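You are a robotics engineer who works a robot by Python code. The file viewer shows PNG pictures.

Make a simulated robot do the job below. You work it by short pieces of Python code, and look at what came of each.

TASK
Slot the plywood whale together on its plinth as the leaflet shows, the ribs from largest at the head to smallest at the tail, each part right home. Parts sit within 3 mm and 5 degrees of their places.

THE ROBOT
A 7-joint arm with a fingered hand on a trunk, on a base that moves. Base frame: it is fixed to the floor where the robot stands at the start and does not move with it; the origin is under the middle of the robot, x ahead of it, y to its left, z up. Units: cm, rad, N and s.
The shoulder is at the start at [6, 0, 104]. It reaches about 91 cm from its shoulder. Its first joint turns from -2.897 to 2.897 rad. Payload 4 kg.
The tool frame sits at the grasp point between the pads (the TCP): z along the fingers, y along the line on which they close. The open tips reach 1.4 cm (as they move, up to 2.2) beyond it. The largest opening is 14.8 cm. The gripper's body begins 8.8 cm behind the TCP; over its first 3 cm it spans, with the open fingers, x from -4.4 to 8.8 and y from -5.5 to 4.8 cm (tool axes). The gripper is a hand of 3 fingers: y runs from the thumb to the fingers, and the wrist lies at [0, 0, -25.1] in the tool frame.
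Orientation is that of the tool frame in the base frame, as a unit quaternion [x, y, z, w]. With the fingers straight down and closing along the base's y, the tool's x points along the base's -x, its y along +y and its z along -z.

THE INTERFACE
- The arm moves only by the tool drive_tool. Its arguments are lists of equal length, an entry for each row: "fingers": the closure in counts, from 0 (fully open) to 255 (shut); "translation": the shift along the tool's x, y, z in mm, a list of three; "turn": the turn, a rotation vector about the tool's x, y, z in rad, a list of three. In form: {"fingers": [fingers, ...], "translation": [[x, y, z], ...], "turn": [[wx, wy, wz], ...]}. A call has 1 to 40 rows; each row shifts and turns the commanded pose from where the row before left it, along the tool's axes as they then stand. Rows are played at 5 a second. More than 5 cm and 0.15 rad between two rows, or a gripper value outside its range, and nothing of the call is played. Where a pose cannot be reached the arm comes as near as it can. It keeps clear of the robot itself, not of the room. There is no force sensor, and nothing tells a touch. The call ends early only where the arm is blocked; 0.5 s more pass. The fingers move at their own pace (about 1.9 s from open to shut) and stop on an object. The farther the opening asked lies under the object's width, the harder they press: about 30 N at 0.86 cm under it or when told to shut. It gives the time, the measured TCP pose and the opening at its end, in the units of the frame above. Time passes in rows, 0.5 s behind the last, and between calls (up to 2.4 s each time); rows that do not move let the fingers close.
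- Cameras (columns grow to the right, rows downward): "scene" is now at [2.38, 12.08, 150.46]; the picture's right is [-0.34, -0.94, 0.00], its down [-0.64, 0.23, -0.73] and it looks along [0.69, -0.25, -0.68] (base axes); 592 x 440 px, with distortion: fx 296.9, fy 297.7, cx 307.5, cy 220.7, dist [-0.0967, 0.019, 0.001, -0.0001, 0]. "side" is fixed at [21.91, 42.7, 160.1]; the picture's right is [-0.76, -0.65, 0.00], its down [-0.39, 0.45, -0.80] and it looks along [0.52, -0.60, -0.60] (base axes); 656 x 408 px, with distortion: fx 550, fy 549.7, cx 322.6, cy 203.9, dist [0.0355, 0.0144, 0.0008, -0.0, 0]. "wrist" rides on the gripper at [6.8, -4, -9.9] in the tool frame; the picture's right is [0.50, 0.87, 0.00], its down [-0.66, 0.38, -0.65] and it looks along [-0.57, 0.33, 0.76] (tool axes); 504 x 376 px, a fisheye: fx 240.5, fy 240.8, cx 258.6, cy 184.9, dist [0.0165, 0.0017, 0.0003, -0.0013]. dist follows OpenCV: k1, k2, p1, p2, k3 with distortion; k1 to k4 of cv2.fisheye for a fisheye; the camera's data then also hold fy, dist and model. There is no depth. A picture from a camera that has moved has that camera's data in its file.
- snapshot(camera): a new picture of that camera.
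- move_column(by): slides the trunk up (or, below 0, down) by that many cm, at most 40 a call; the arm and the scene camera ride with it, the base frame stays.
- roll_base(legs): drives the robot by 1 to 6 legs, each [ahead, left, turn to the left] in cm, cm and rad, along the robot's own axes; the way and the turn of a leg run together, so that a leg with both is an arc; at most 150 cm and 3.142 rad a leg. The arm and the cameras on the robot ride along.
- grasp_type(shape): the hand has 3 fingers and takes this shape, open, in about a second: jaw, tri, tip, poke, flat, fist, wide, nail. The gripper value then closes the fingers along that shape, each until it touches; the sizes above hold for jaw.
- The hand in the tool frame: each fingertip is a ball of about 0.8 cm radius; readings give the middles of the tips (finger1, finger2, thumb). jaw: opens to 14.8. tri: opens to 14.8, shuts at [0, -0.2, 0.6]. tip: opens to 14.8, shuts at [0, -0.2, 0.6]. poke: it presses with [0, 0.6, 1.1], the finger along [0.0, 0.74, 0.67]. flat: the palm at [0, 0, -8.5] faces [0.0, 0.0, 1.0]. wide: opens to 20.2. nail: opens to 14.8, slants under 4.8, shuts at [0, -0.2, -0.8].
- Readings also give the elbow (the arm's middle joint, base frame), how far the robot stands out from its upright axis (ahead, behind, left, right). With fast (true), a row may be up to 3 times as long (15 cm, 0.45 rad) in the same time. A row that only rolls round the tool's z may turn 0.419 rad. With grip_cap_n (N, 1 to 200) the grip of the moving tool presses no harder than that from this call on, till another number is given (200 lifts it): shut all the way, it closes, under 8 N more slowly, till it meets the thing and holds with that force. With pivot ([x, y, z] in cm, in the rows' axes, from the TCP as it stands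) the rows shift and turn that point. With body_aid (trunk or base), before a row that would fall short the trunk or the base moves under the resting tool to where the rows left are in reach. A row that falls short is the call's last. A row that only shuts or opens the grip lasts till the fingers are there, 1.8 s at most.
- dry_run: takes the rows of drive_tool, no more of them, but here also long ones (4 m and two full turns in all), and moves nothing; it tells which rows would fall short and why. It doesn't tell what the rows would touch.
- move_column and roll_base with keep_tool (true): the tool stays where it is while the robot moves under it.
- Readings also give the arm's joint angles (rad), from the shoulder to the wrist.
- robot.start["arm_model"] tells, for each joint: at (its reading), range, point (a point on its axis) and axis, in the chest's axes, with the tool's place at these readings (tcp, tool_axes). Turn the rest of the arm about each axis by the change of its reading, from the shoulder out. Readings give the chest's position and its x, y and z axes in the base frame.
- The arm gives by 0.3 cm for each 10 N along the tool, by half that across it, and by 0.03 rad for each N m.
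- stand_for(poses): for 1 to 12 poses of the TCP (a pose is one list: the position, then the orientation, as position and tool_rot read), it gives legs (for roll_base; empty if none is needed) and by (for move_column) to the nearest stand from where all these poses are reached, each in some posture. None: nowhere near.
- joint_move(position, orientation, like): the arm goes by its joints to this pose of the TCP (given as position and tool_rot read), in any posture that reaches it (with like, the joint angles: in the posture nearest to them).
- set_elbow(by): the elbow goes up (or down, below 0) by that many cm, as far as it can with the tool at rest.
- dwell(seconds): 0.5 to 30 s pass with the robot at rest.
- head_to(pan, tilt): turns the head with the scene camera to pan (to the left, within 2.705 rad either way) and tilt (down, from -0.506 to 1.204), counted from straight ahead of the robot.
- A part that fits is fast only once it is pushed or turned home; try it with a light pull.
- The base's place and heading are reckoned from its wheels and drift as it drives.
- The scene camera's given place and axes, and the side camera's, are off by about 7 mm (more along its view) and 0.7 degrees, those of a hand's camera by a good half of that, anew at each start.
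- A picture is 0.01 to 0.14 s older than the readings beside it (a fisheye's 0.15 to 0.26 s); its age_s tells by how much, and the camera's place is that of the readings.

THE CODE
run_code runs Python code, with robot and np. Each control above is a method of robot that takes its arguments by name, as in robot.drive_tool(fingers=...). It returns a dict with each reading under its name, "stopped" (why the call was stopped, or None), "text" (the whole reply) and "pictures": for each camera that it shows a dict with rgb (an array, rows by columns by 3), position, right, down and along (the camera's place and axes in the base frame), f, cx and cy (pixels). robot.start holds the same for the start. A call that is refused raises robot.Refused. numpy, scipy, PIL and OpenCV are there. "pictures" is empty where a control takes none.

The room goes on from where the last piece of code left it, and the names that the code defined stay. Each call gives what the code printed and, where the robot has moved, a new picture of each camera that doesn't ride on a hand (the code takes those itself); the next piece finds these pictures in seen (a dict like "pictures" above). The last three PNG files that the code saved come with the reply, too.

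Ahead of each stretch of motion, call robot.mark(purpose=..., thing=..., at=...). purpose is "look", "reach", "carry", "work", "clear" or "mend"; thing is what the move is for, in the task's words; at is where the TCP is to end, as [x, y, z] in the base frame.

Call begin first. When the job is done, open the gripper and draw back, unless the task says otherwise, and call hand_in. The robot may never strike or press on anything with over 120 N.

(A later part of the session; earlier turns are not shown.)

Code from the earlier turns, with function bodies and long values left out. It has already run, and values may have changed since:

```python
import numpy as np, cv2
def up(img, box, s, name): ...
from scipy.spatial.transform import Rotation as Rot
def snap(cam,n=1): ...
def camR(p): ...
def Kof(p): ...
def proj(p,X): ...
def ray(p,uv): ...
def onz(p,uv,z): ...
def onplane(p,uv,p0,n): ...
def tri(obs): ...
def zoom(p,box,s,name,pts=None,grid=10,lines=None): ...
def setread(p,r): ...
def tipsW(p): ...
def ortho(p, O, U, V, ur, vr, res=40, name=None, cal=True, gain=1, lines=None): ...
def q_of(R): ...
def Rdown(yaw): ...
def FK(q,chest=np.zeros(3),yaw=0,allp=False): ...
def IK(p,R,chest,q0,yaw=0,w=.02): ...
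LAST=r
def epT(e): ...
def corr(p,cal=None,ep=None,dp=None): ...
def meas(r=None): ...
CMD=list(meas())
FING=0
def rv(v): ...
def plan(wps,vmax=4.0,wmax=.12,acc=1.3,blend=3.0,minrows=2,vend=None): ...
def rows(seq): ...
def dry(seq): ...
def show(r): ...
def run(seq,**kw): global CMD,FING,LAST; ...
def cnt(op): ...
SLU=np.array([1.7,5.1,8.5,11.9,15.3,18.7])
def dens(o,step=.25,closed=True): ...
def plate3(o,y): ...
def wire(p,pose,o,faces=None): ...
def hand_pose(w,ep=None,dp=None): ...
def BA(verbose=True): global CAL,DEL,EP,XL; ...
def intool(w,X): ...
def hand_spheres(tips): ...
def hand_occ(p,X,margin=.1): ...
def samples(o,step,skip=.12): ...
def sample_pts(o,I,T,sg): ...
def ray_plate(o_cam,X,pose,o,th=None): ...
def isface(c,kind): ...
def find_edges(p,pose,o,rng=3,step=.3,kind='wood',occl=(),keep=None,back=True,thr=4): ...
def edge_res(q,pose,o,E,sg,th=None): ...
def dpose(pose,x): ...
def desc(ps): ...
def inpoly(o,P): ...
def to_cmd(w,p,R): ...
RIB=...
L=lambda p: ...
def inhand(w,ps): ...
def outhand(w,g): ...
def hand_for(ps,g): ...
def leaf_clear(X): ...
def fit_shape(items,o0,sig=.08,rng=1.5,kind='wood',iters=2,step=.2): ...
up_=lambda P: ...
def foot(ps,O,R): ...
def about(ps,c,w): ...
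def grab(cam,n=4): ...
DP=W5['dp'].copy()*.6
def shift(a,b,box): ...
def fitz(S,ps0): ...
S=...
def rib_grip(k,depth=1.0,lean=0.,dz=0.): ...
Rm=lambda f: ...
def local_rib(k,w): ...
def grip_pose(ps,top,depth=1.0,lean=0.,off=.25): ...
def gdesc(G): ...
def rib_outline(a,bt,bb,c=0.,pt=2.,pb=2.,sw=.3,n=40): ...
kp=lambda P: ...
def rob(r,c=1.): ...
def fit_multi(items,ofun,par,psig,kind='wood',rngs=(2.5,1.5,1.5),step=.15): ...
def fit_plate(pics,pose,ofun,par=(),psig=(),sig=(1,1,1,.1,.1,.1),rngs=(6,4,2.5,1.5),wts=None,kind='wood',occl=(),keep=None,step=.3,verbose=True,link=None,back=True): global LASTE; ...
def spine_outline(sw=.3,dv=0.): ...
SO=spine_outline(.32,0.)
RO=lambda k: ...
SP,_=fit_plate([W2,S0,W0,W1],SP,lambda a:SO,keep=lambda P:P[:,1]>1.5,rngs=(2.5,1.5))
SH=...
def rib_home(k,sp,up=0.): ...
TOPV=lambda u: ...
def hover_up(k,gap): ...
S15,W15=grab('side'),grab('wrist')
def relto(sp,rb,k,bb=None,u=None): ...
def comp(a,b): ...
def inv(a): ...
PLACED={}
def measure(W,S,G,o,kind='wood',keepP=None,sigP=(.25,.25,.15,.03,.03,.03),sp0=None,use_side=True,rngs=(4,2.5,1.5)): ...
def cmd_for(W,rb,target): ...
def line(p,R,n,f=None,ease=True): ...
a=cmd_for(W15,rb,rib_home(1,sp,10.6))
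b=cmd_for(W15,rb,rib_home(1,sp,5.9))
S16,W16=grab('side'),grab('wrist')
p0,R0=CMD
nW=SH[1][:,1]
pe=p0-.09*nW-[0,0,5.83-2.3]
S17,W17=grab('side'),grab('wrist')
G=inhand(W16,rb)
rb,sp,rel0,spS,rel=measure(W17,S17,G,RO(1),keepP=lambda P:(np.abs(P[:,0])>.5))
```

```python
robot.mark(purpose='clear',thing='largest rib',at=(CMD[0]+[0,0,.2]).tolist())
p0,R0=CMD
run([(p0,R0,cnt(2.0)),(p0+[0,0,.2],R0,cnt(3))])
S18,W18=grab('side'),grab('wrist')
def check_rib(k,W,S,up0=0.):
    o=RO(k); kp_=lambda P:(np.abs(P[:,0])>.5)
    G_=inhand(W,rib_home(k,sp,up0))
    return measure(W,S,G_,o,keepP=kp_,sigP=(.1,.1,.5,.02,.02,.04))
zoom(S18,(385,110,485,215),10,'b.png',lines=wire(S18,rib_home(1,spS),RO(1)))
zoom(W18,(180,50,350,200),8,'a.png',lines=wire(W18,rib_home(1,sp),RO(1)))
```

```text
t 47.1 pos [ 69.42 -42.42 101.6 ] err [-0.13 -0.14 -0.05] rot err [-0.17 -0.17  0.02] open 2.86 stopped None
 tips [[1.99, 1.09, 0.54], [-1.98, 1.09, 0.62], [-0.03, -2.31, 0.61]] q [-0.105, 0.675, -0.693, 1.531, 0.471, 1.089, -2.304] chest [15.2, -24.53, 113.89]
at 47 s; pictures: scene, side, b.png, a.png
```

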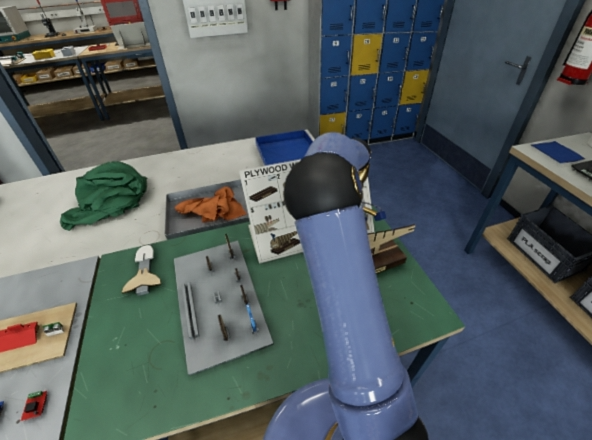

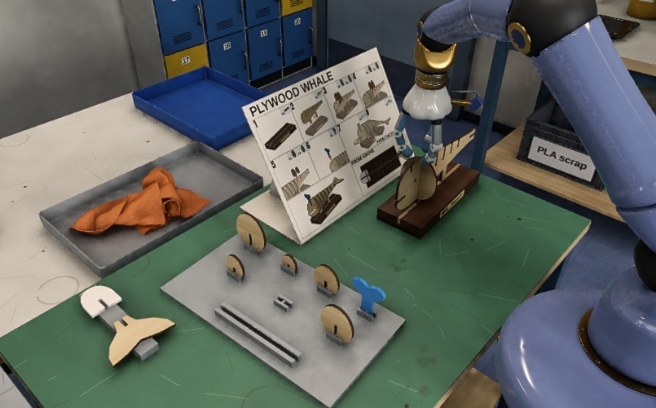

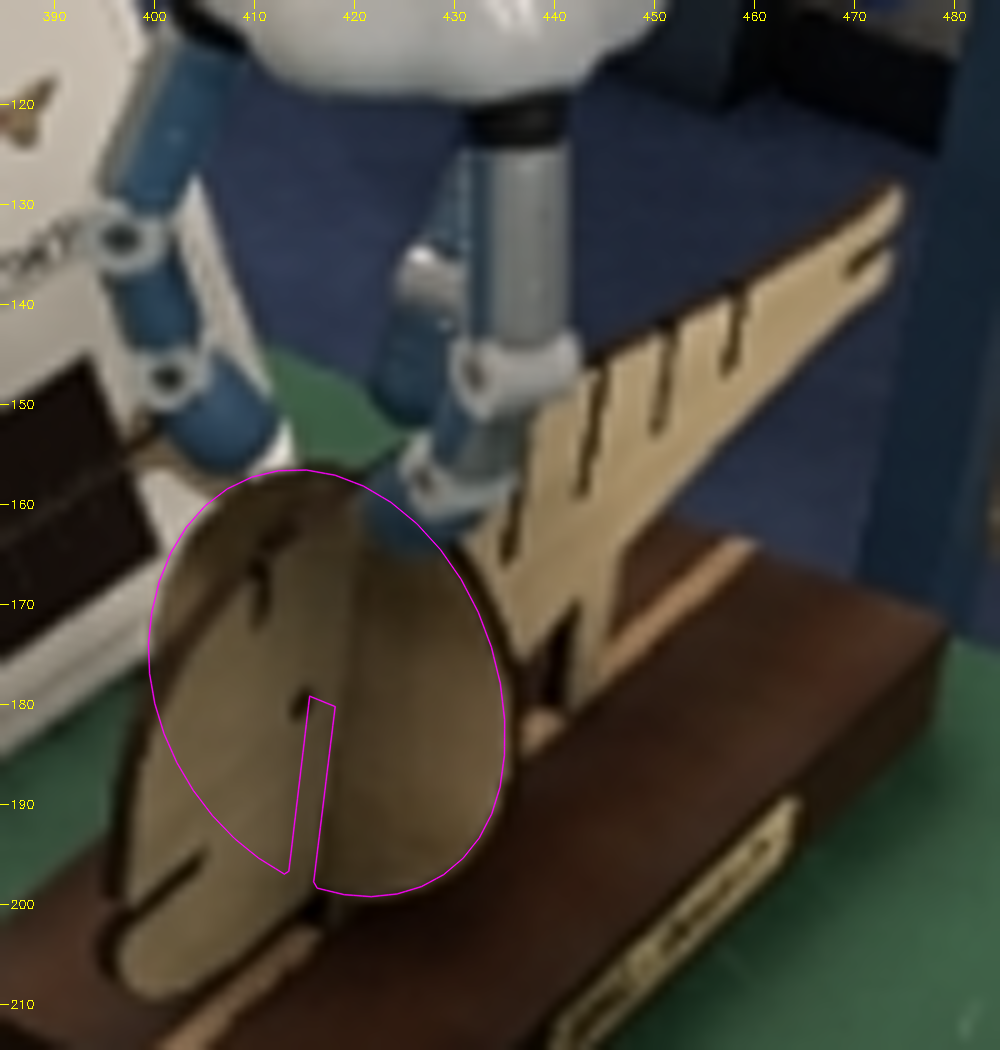

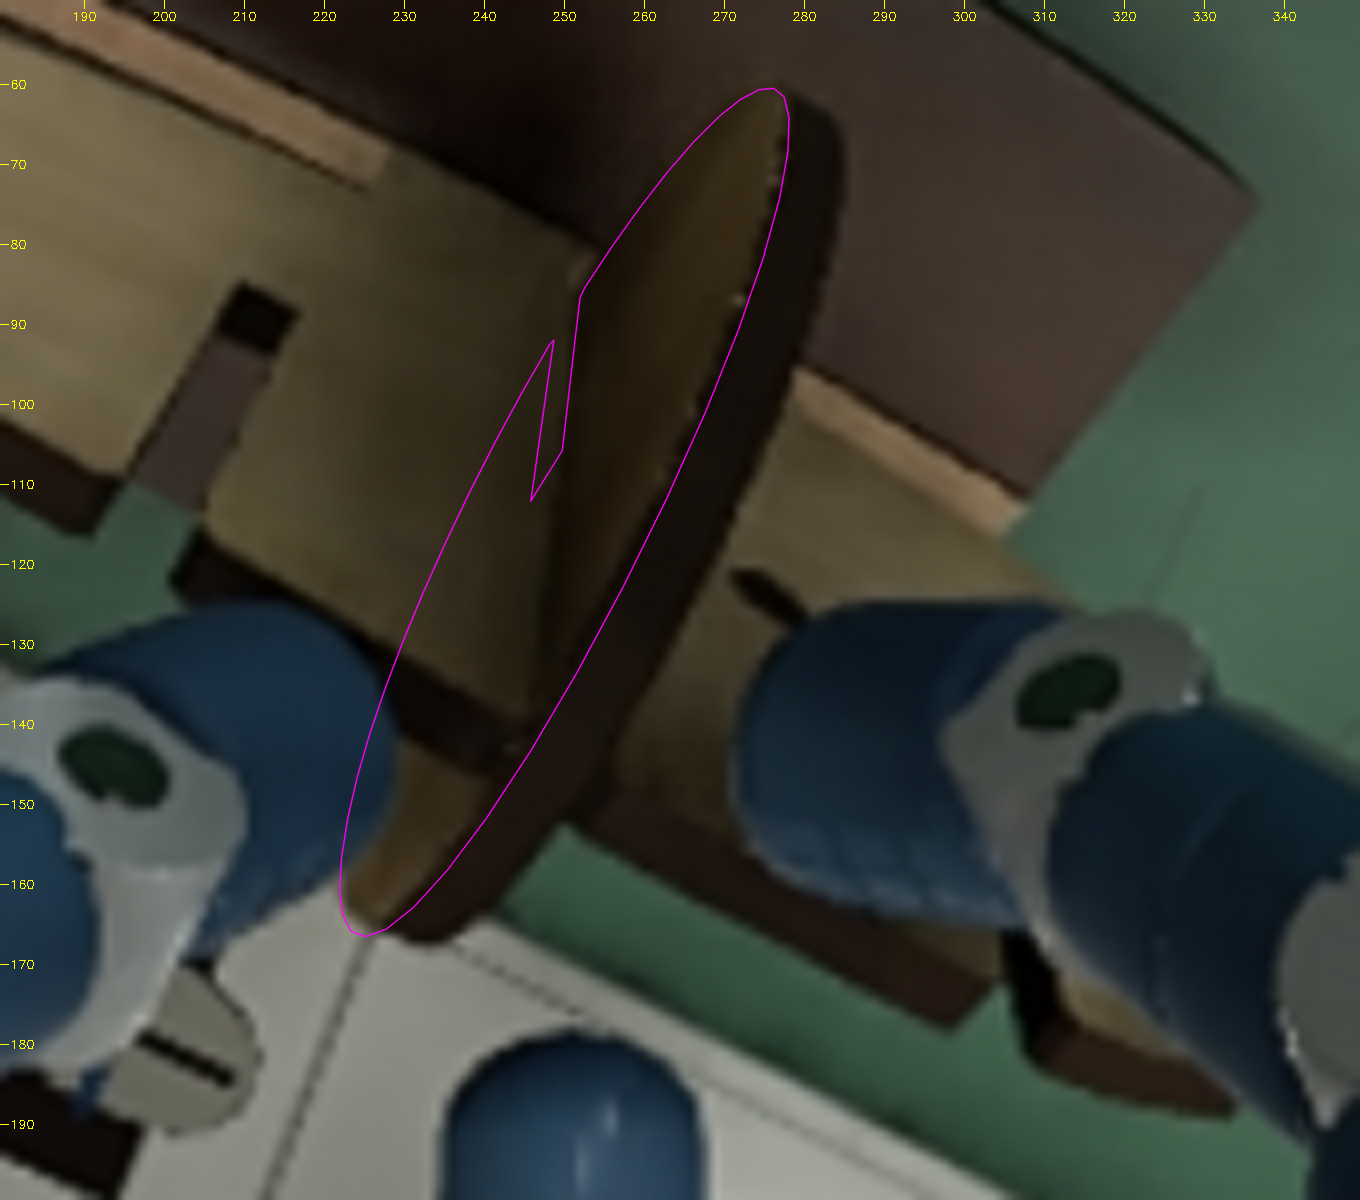

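```python
def isface(c,kind):
    r,g,b=c.T+1
    if kind=='wood': return (r>g*1.03)&(g>b*1.13)&(r<g*1.5)&(r>30)
    if kind=='blue': return (b>r*1.8)&(b>g*1.2)
    return (c.min(1)>70)&(c.max(1)<1.35*c.min(1))
rb,sp,rel0,spS,rel=check_rib(1,W18,S18); relto(sp,rb,1)
I0=[np.zeros(3),np.eye(3)]
PLACED[1]=(rib_home(1,I0),RO(1))
def tips_for(f):
    r=max(.8,.8+14.82*(1-f/255)/2); return np.array([[.866*r,.5*r,.6],[-.866*r,.5*r,.6],[0,-r,.6]])
def body_spheres(f):
    return np.r_[hand_spheres(tips_for(f)),[[x,y,z,2.6] for z in (-11,-13) for x,y in ((2,2.2),(-2,2.2),(2,-2.2),(-2,-2.2),(0,0))],[[0,0,z,4.5] for z in (-16,-20)],[[0,0,-25,6.5],[7.2,-4.2,-10.6,1.9],[4.5,-2.6,-11,.8]]]
def fill(o,step=.7):
    o=np.array(o); g=np.array([(a,b) for a in np.arange(o[:,0].min(),o[:,0].max(),step) for b in np.arange(o[:,1].min(),o[:,1].max(),step)]); return np.r_[dens(o,.4),g[inpoly(o,g)]]
def cloud(ps,o): return plate3(fill(o),0)@ps[1].T+ps[0]
SPO=np.array([(-1.25,-1.6),(-1.25,3.3),(-3.1,4.8),(-2.9,5.9),(-1.6,6.3),(0,5.6),(1.6,6.3),(2.9,5.9),(3.1,4.8),(1.25,3.3),(1.25,-1.6),(.31,-1.6),(.31,0),(-.31,0),(-.31,-1.6)])
SPT=[SP[0]+SP[1]@[-3.8,-15.5,1.5],SP[1].copy()]
TRAY=set([2,3,4,5,6,'spout'])
def obstacles(skip=()):
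    O=XL['leafBL']; U=XL['leafBR']-O; V=XL['leafTL']-O; V-=U*(V@U)/(U@U)
    ob={'leaflet':np.array([O+a*U+b*V for a in np.linspace(0,1,60) for b in np.linspace(0,1,45)]),'spine':cloud(SH,SO)}
    for k,(r_,o_) in PLACED.items(): ob['placed%s'%k]=cloud(comp(SH,r_),o_)
    for k in TRAY: ob['tray%s'%k]=cloud(SPT,SPO) if k=='spout' else cloud(RIB[k]['pose'],RO(k))
    return {k:v for k,v in ob.items() if k not in skip}
from scipy.spatial import cKDTree
def clear(seq,held=None,skip=(),extra=None):
    ob=obstacles(skip); ob.update(extra or {}); T={k:cKDTree(v) for k,v in ob.items()}; out={}
    full=[]; prev=(CMD[0],CMD[1],FING)
    for s in seq:
        for t in (.34,.67,1): full.append((prev[0]+(s[0]-prev[0])*t,rv(t*Rot.from_matrix(s[1]@prev[1].T).as_rotvec())@prev[1],s[2]))
        prev=s
    hp_=None if held is None else cloud(*held); zmin=1e9
    for i,(p,R,f) in enumerate(full):
        S=body_spheres(f)
        if hp_ is not None: S=np.r_[S,np.c_[hp_,np.full(len(hp_),.3)]]
        X=S[:,:3]@R.T+p; zmin=min(zmin,(X[:,2]-S[:,3]).min())
        for k,t in T.items():
            dd=(t.query(X)[0]-S[:,3]-.3).min()
            if dd<out.get(k,(1e9,))[0]: out[k]=(round(float(dd),1),i//3)
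    print('clearance (cm,row):',{k:v for k,v in out.items() if v[0]<6},'lowest z',round(zmin,1))
def qcheck(p,R):
    q,e=IK(p,R,np.array(LAST['chest position']),np.array(LAST['joint angles']),LAST['robot x, y, heading'][2]); return q.round(2),round(e,2)
DPT=np.array([-.05,.25,.1])   # where tray things appear to the hand, against the map
def rib_pre(k,lean,dz=3.5,depth=.85):
    d=RIB[k]; gp,gR=grip_pose([d['pose'][0]+DPT,rv([0,0,np.radians(2.8)])],d['b'],depth,lean,.2); return gp-DP[:3]+[0,0,dz],gR
for lean in (10,15,20):
    g,Rg=rib_pre(2,lean); print(lean,Rg[:,2],qcheck(g,Rg))
g,Rg=rib_pre(2,17); p0,R0=CMD; Rm=lambda f:rv(f*Rot.from_matrix(Rg@R0.T).as_rotvec())@R0
seq=plan([(p0+[0,1.5,3],R0,cnt(3.5),2),(np.array([77,-18,104.5]),Rm(.7),cnt(3.5),8),(g+[-1.5,-.7,1.5],Rg,cnt(3.5),2),(g,Rg,cnt(3.5))],vmax=4)
dry(seq); clear(seq)
```

```text
d [-0.04 -0.02  0.1 ] [ 0.1  -1.86  0.25] sd [0.02 0.02 0.03] [0.16 0.77 0.2 ] par [] [(199, 0.17), (187, 0.15)]
n 188 359 spine ([69.22, -40.85, 86.4], 'ypr', [-87.79, -0.27, -0.16]) side ([69.44, -41.02, 86.39], 'ypr', [-87.64, -0.25, 0.21])
part in spine frame: centre [-0.    0.02 -0.05] mouth [-0.03  0.16 -4.78] rot(u,n,z) deg [1.76 0.32 0.42]
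10 [ 0.17  0.01 -0.98] (array([-0.44,  1.11, -0.62,  0.8 ,  0.57,  1.18, -1.62]), np.float64(0.0))
15 [ 0.26  0.01 -0.97] (array([-0.5 ,  1.03, -0.63,  1.  ,  0.58,  1.  , -1.67]), np.float64(0.0))
20 [ 0.34  0.02 -0.94] (array([-0.55,  0.97, -0.64,  1.16,  0.61,  0.84, -1.72]), np.float64(0.0))
14 rows: every row is in reach
fingertips at the last pose, as now bent (base frame): [[85.1, -9.5, 96.7], [88.9, -9.3, 97.9], [87.1, -12.8, 97.3]]
clearance (cm,row): {'leaflet': (3.9, 13), 'spine': (0.7, 0), 'placed1': (1.2, 0), 'tray2': (1.7, 13)} lowest z 95.8
at 47 s; pictures: scene, side
```

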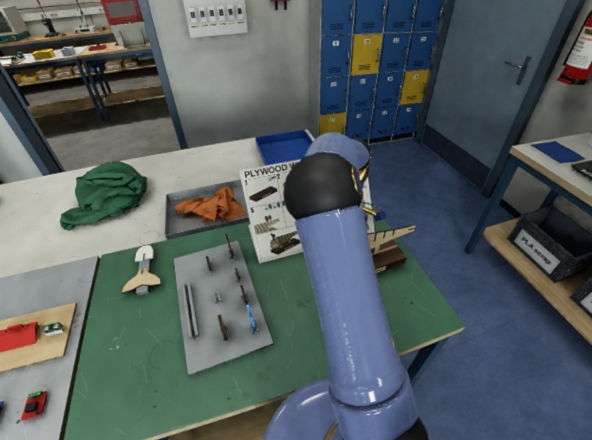

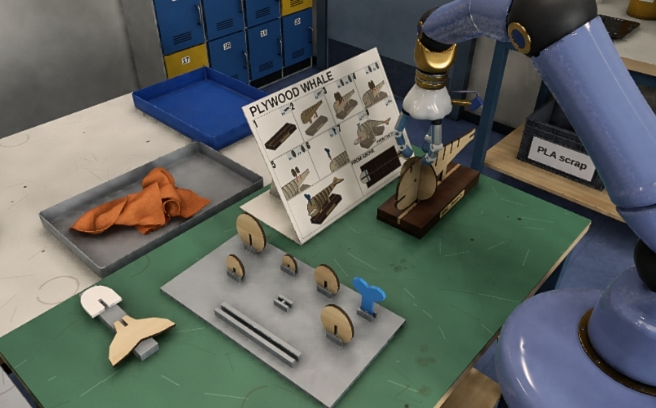

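```python
g,Rg=rib_pre(2,15,depth=1.0); p0,R0=CMD; Rm=lambda f:rv(f*Rot.from_matrix(Rg@R0.T).as_rotvec())@R0
seq=plan([(p0+[0,1.5,3],R0,cnt(3.5),2),(np.array([77,-18,104.5]),Rm(.7),cnt(3.5),8),(g+[-1.5,-.7,1.5],Rg,cnt(3.5),2),(g,Rg,cnt(3.5))],vmax=4)
robot.mark(purpose='reach',thing='second rib',at=(g-[0,0,3.5]).tolist())
run(seq)
W19=grab('wrist')
def local_rib(k,w):
    d=RIB[k]
    ps,_=fit_plate([w],[d['pose'][0]+DPT,rv([0,0,np.radians(2.8)])],lambda a:RO(k),sig=(.3,.3,.1,.008,.006,.012),rngs=(5,3,2,1.5),keep=lambda P:P[:,1]>-d['bb']+1.5,step=.12)
    return ps
ps=local_rib(2,W19)
zoom(W19,(150,30,350,200),7,'a.png',lines=wire(W19,ps,RO(2),(1,-1)))
```

```text
t 50.2 pos [ 86.83 -10.65  97.61] err [-0.19 -0.17 -0.08] rot err [0.07 0.28 0.1 ] open 3.25 stopped None
 tips [[2.22, 1.18, 0.57], [-2.2, 1.14, 0.55], [0.08, -2.51, 0.6]] q [-0.494, 1.021, -0.606, 1.009, 0.564, 0.993, -1.663] chest [15.15, -24.51, 114.1]
d [ 0.17  0.13 -0.3 ] [-0.26 -0.22 -0.31] sd [0.03 0.01 0.04] [0.12 0.33 0.12] par [] [(298, 0.13)]
at 50 s; pictures: scene, side, a.png
```

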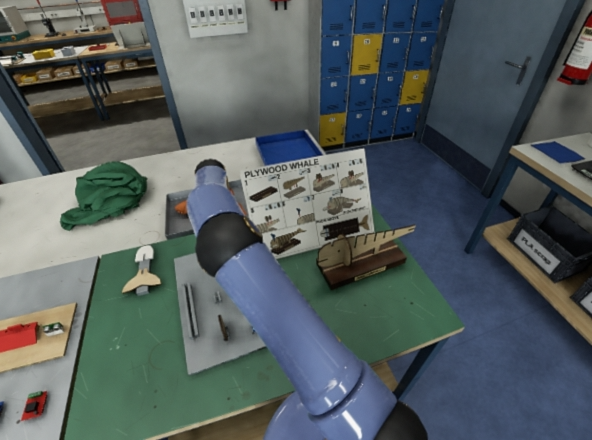

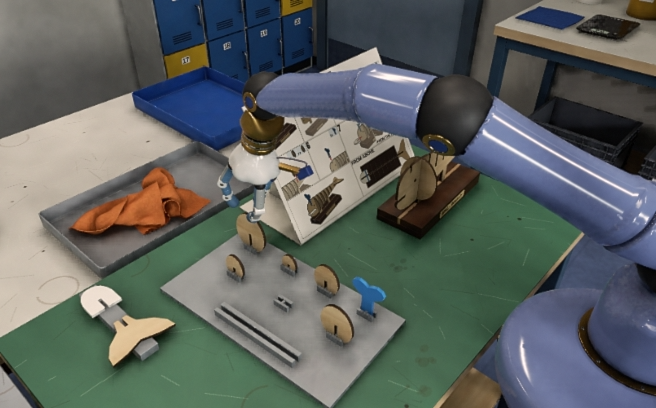

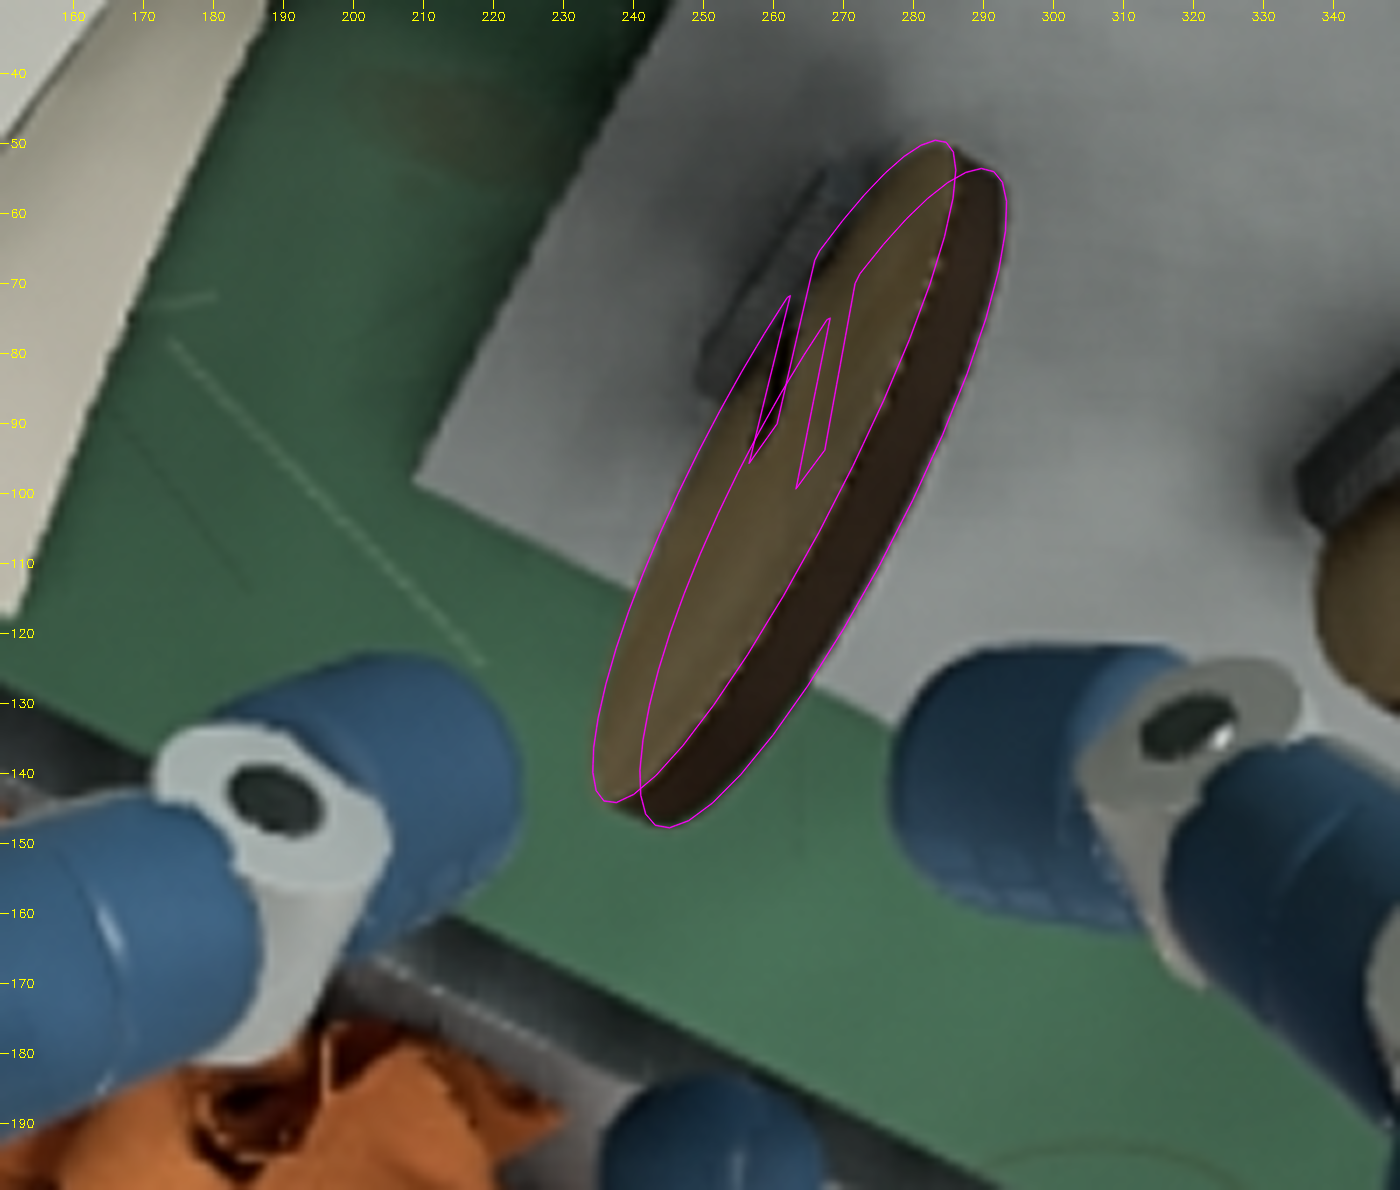

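```python
def pick(ps,W,top,depth,lean,off=.28):
    gp,gR=grip_pose([ps[0],ps[1]],top,depth,lean,off); p,R=to_cmd(W,gp,gR)
    run(plan([(p,R,cnt(3.8))],vmax=1.8,acc=.8)+[(p,R,255)])
    assert .4<LAST['opening']<1.3
    return [gR.T@(ps[0]-gp)+[0,.08,-.1],gR.T@ps[1]]
def carry_seq(G,target,via,lift=3.5,over=1.5):
    hp,hR=hand_for([target[0]+SPOFF,target[1]],G); hp=hp-DP[:3]; p0,R0=CMD
    Rm=lambda f:rv(f*Rot.from_matrix(hR@R0.T).as_rotvec())@R0
    return plan([(p0+[0,0,lift],R0,255,max(1,lift-2))]+[(np.array(v[:3],float),Rm(v[3]),255,8) for v in via]+[(hp+[0,1,over],hR,255,1.5),(hp,hR,255)],vmax=4,acc=1.0),hp
SPOFF=np.array([-.05,.17,0])
G=pick(ps,W19,RIB[2]['b'],1.0,15); TRAY.discard(2)
tg=rib_home(2,SH,hover_up(2,.8))
seq,hp=carry_seq(G,tg,[(75,-14,106,.5),(69.8,-30,110.8,1)],lift=4.5); print(hp); dry(seq); clear(seq,(G,RO(2)))
```

```text
t 53.0 pos [ 87.28 -10.19  94.08] err [-0.05 -0.08 -0.  ] rot err [-0.17  0.03  0.41] open 0.74 stopped None
 tips [[0.72, 0.54, 0.7], [-1.05, 0.56, 0.64], [-0.03, -1.32, 0.57]] q [-0.499, 1.072, -0.588, 1.019, 0.565, 0.918, -1.656] chest [15.14, -24.51, 114.09]
[ 69.42 -45.73 108.35]
18 rows: every row is in reach
fingertips at the last pose, as now bent (base frame): [[68.8, -45.3, 107.5], [70.4, -45.2, 108.0], [69.5, -47.2, 107.7]]
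clearance (cm,row): {'leaflet': (3.0, 0), 'spine': (0.2, 17), 'placed1': (1.1, 14), 'tray5': (5.6, 0), 'tray6': (4.5, 4)} lowest z 85.6
at 53 s; pictures: scene, side
```

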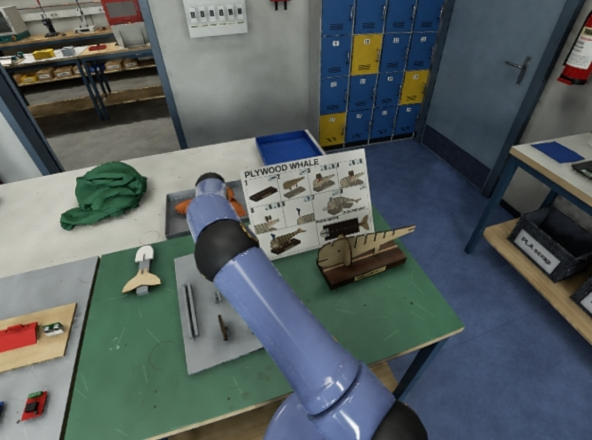

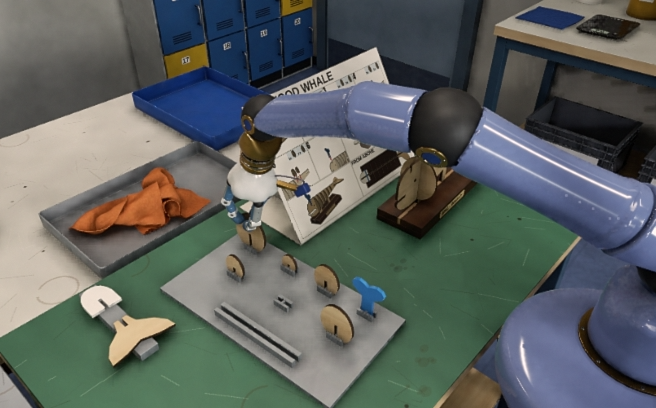

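```python
robot.mark(purpose='carry',thing='second rib',at=(hp-[0,0,7.8]).tolist())
run(seq)
def look_rib(k,G,keepP=None,sigP=(.25,.25,.15,.04,.04,.04)):
    global S,W,rb,sp,rel,spS,rel0
    S,W=grab('side'),grab('wrist')
    rb,sp,rel0,spS,rel=measure(W,S,G,RO(k),keepP=keepP,sigP=sigP,rngs=(6,4,2.5,1.5)); relto(sp,comp(sp,rel0),k); relto(sp,rb,k); print(*gdesc(inhand(W,rb)))
    zoom(S,(390,95,490,205),9,'b.png',lines=wire(S,comp(spS,rel),RO(k)))
    zoom(W,(140,20,360,210),6,'a.png',lines=wire(W,rb,RO(k))+wire(W,sp,SO))
look_rib(2,G)
```

```text
t 57.1 pos [ 69.1  -45.87 108.26] err [-0.32 -0.14 -0.09] rot err [ 0.03 -0.    0.13] open 0.68 stopped None
 tips [[0.41, 0.39, 0.44], [-0.27, 0.47, 0.26], [0.05, -1.07, 0.46]] q [-0.072, 0.485, -0.75, 1.644, 0.581, 0.974, -2.484] chest [15.3, -24.56, 113.87]
d [-0.1  -0.04  0.19] [ 0.2  -0.04  0.14] sd [0.02 0.01 0.03] [0.11 0.61 0.14] par [] [(244, 0.15), (251, 0.18)]
n 238 360 spine ([69.18, -40.86, 86.41], 'ypr', [-87.76, -0.17, -0.1]) side ([69.44, -41.02, 86.39], 'ypr', [-87.64, -0.26, 0.25])
part in spine frame: centre [ 0.08 -0.36  9.84] mouth [ 0.09 -0.4   5.54] rot(u,n,z) deg [-0.52 -0.03  1.11]
part in spine frame: centre [ 0.13 -0.46 10.02] mouth [ 0.11 -0.5   5.73] rot(u,n,z) deg [-0.48  0.17  1.25]
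G [ 1.15 -0.21  3.65] [-0.37 15.79 -1.05] grip pt [0.26 0.22 3.35]
at 57 s; pictures: scene, side, b.png, a.png
```

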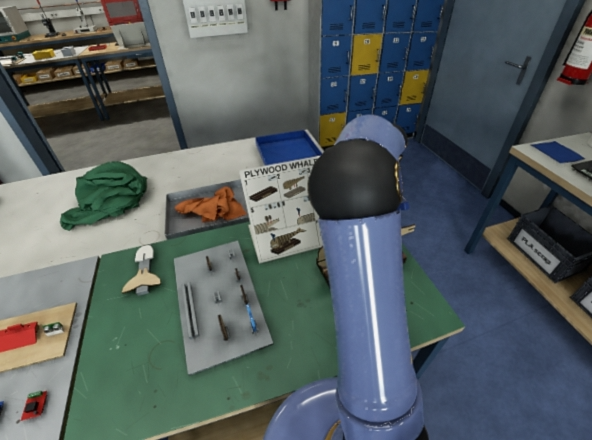

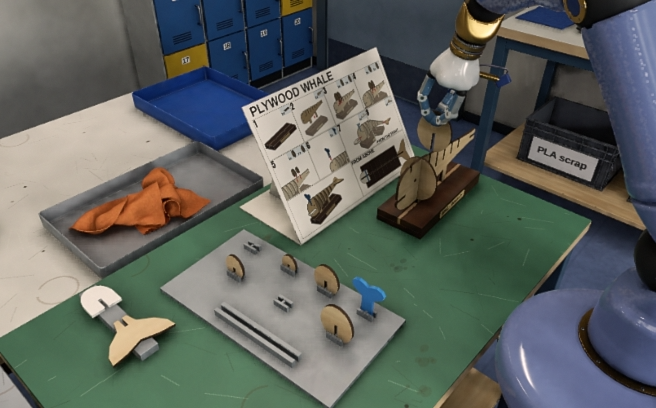

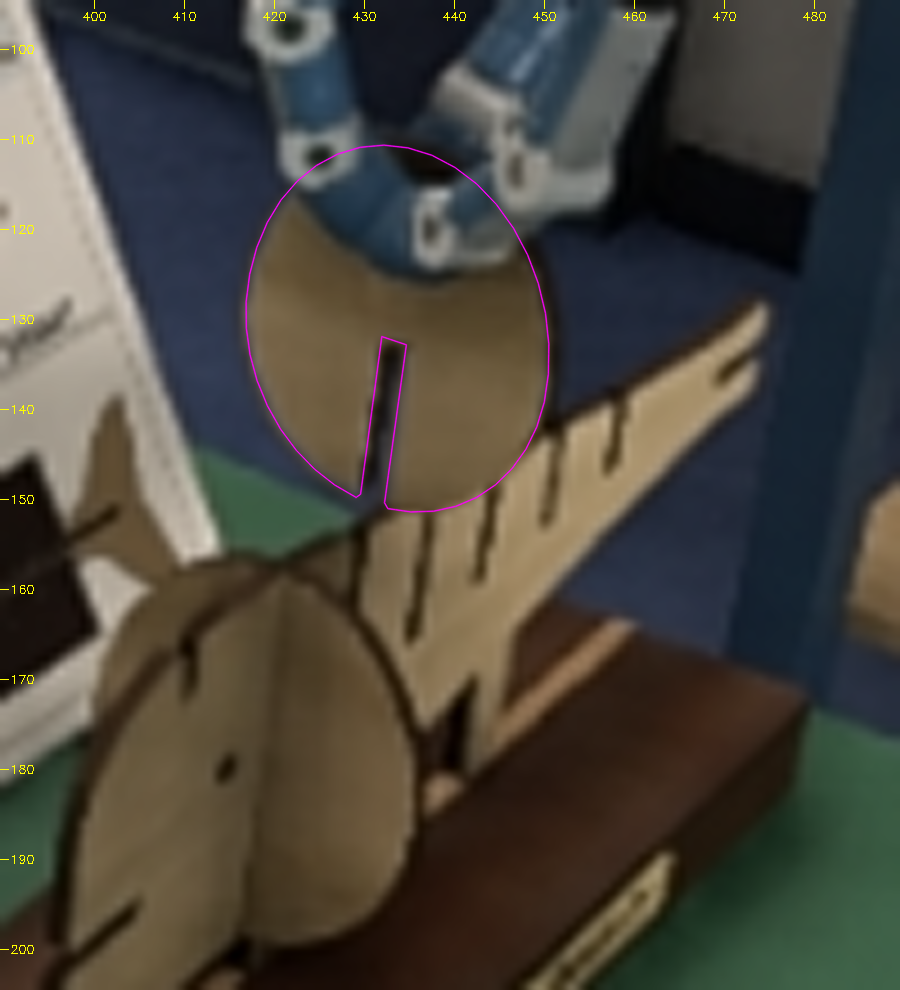

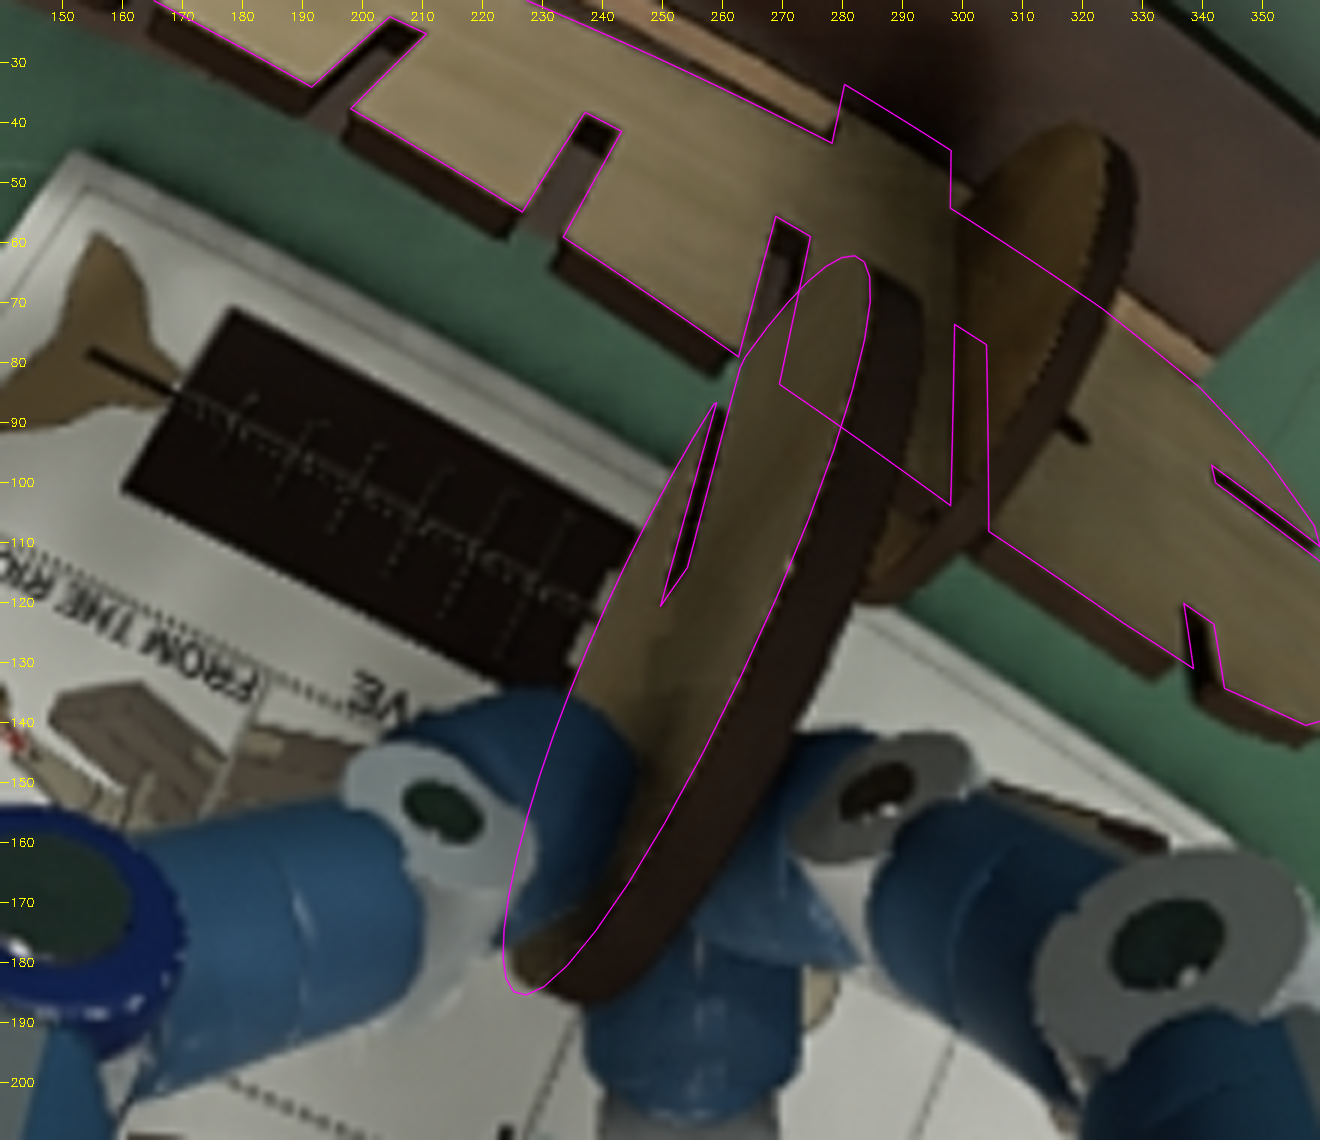

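```python
def true_err(W,S,v=12.):
    oc=[(comp(SH,r_),o_) for r_,o_ in PLACED.values()]
    sp_,_=fit_plate([W],SH,lambda a:SO,sig=(.3,.3,.2,.015,.003,.004),occl=oc,keep=lambda P:(P[:,1]>2.2),verbose=False)
    ss,_=fit_plate([S],SH,lambda a:SO,sig=(.01,.01,.01,.02,.001,.001),occl=oc,keep=lambda P:(P[:,1]>2.2)&((P[:,0]>8)|(P[:,0]<0)),rngs=(2,1.5),verbose=False)
    t,R=hand_pose(W); h=comp(ss,comp(inv(sp_),[t,R])); return h[0]-W['cmd'][0],np.degrees(Rot.from_matrix(h[1]@W['cmd'][1].T).as_rotvec()),W['tcp']-W['cmd'][0]
for a,b in ((W15,S15),(W16,S16),(W17,S17),(W18,S18),(W,S)): print(*true_err(a,b))
```

```text
[-0.18 -0.14  0.02] [ 0.08 -0.12  0.23] [-0.13 -0.09 -0.04]
[ 0.01 -0.18  0.08] [-0.07  0.04  0.12] [-0.04 -0.04  0.02]
[-0.04 -0.19  0.11] [-0.04 -0.34  0.15] [-0.1  -0.06  0.05]
[-0.02 -0.23 -0.02] [-0.05 -0.45  0.13] [-0.12 -0.16 -0.03]
[-0.2 -0.2 -0.1] [-0.04 -0.35  0.14] [-0.28 -0.17 -0.13]
at 57 s; pictures: none, as the robot has not moved
```

```python
ENEXT=np.array([-.02,-.19,.05])
def mid(a,b,f=.5): return [a[0]+(b[0]-a[0])*f,rv(f*Rot.from_matrix(b[1]@a[1].T).as_rotvec())@a[1]]
def lower(k,up_end,vmax=1.3,comp_err=True,f=.6):
    r_=comp(sp,mid(rel0,rel,f)); up=(mid(rel0,rel,f)[0][2]-8)
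    dE=(ENEXT-true_err(W,S)[0]) if comp_err else np.zeros(3); dE=np.clip(dE,-.25,.25)
    a=cmd_for(W,r_,rib_home(k,sp,up-.5)); b=cmd_for(W,r_,rib_home(k,sp,up_end)); print('dE',dE,a[0]-dE-CMD[0])
    run(plan([(a[0]-dE,a[1],255,.3),(b[0]-dE,b[1],255)],vmax=vmax,acc=.5))
    return inhand(W,r_)
G=lower(2,TOPV(SLU[1])-8+.5)
look_rib(2,G,keepP=lambda P:(np.abs(P[:,0])>.5),sigP=(.1,.1,.1,.01,.01,.02))
```

```text
dE [0.18 0.01 0.15] [ 0.21  0.11 -0.65]
t 58.7 pos [ 69.45 -45.77 103.58] err [-0.17 -0.14  0.03] rot err [-0.19 -0.09  0.13] open 0.68 stopped None
 tips [[0.41, 0.39, 0.44], [-0.27, 0.47, 0.26], [0.05, -1.07, 0.46]] q [-0.061, 0.541, -0.724, 1.721, 0.667, 0.857, -2.545] chest [15.31, -24.56, 113.86]
d [-0.01 -0.   -0.01] [ 0.07 -0.72  0.04] sd [0.02 0.01 0.04] [0.13 1.09 0.18] par [] [(151, 0.15), (111, 0.23)]
n 145 367 spine ([69.31, -40.75, 86.37], 'ypr', [-87.82, -0.18, -0.11]) side ([69.44, -41.02, 86.38], 'ypr', [-87.64, -0.24, 0.16])
part in spine frame: centre [ 0.02 -0.18  5.32] mouth [-0.01 -0.19  1.03] rot(u,n,z) deg [-0.04  0.39  0.05]
part in spine frame: centre [ 0.02 -0.2   5.32] mouth [-0.01 -0.14  1.03] rot(u,n,z) deg [0.69 0.46 0.09]
G [ 1.14 -0.15  3.78] [-0.83 15.13 -0.89] grip pt [0.25 0.19 3.46]
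at 59 s; pictures: scene, side, b.png, a.png
```

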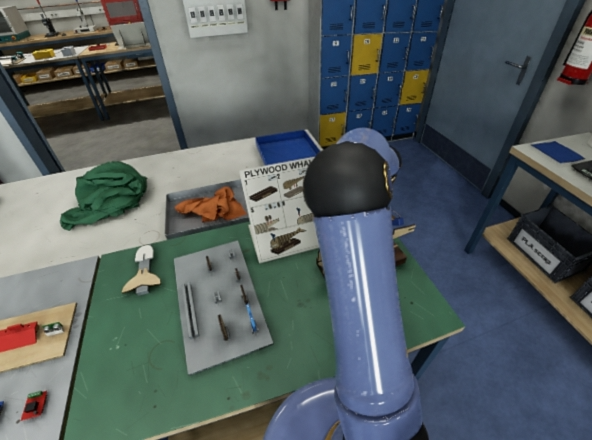

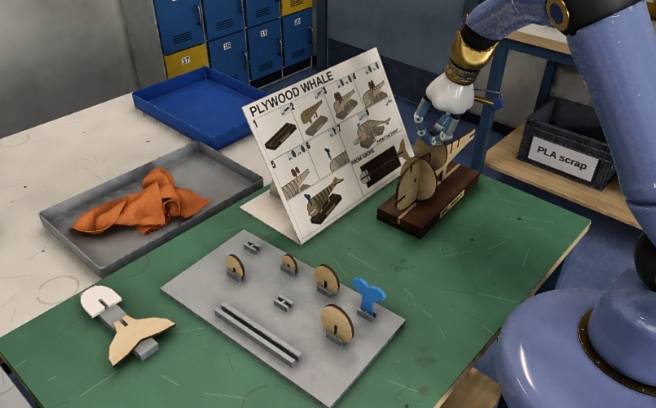

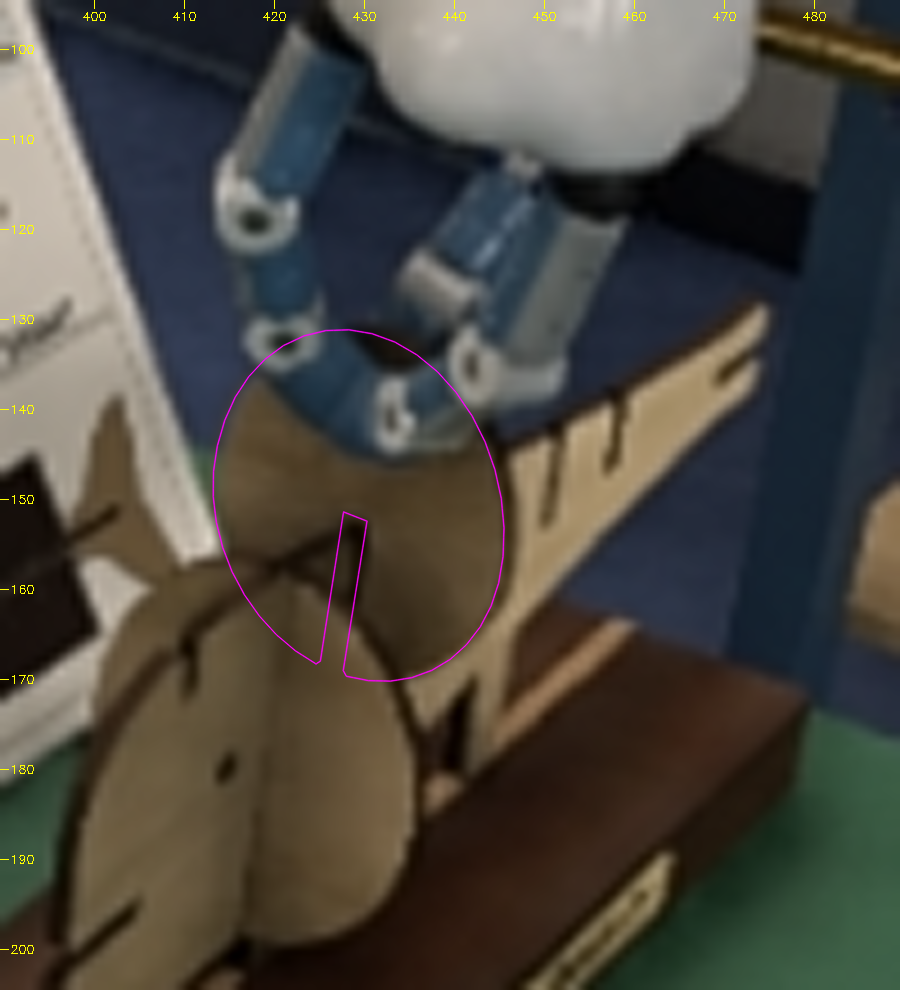

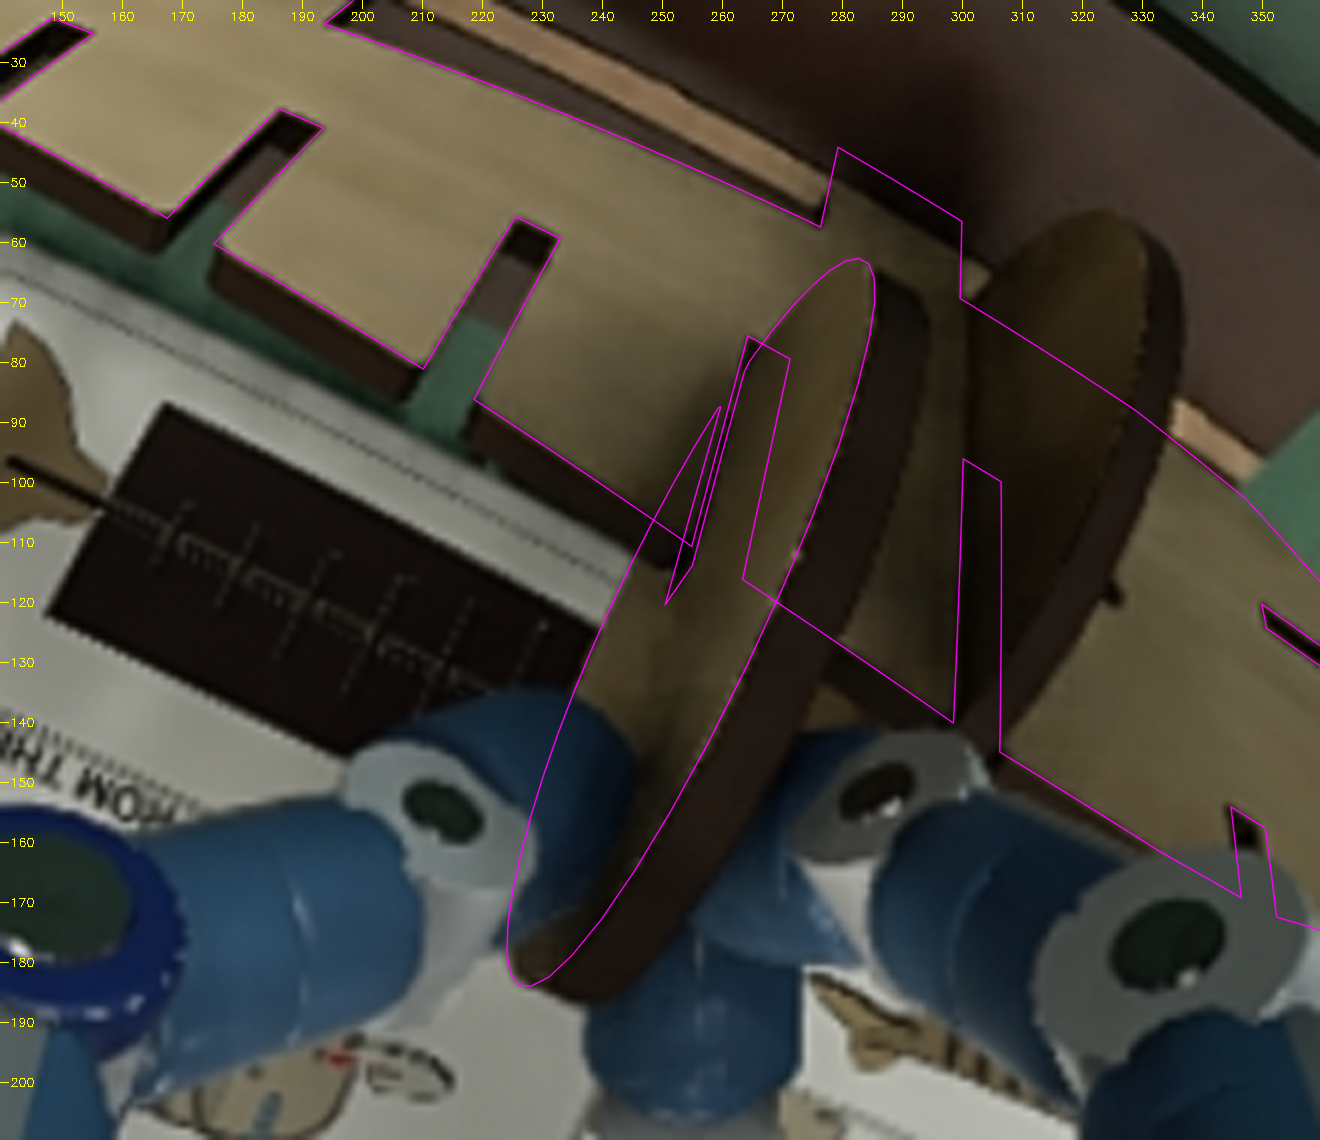

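```python
def insert(k,gain=.85,margin=1.2):
    m=mid(rel0,rel,.5); r_=comp(sp,m); up=m[0][2]-8; G_=inhand(W,r_); gv=(G_[1].T@([0,0,.45]-G_[0]))[2]
    up_end=TOPV(SLU[k-1]-.6)-8-gv+margin
    mouth=m[0]+m[1]@[0,0,-RIB[k]['bb']]
    d=gain*(sp[1]@[SLU[k-1]-m[0][0],-.5*(m[0][1]+mouth[1]),0]); p0,R0=CMD; print('shift',d,'up',up,'to',up_end)
    run(plan([(p0+d-[0,0,.25],R0,255,.1),(p0+d-[0,0,up-up_end],R0,255)],vmax=.75,acc=.35))
    return G_
G=insert(2)
look_rib(2,G,keepP=lambda P:(np.abs(P[:,0])>.5),sigP=(.1,.1,.2,.02,.02,.02))
```

```text
shift [ 0.15  0.02 -0.  ] up 5.320491374370983 to 2.5987326428452446
t 60.3 pos [ 69.69 -45.77 100.83] err [-0.08 -0.16 -0.  ] rot err [-0.19 -0.09  0.13] open 0.68 stopped None
 tips [[0.41, 0.39, 0.44], [-0.27, 0.47, 0.26], [0.05, -1.07, 0.46]] q [-0.031, 0.579, -0.679, 1.745, 0.709, 0.796, -2.583] chest [15.3, -24.57, 113.86]
d [-0.01  0.01 -0.01] [-0.01 -0.8   0.19] sd [0.02 0.02 0.05] [0.14 1.04 0.38] par [] [(141, 0.19), (73, 0.29)]
n 140 330 spine ([69.39, -40.8, 86.48], 'ypr', [-87.82, -0.24, -0.07]) side ([69.44, -41.02, 86.39], 'ypr', [-87.65, -0.26, 0.18])
part in spine frame: centre [-0.02 -0.01  2.3 ] mouth [-0.02  0.04 -1.99] rot(u,n,z) deg [ 0.65 -0.09  0.7 ]
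part in spine frame: centre [-0.03 -0.01  2.29] mouth [-0.02  0.09 -2.  ] rot(u,n,z) deg [ 1.45 -0.09  0.9 ]
G [ 1.17 -0.13  3.87] [-0.38 14.41 -1.73] grip pt [0.3  0.13 3.55]
at 60 s; pictures: scene, side, b.png, a.png
```

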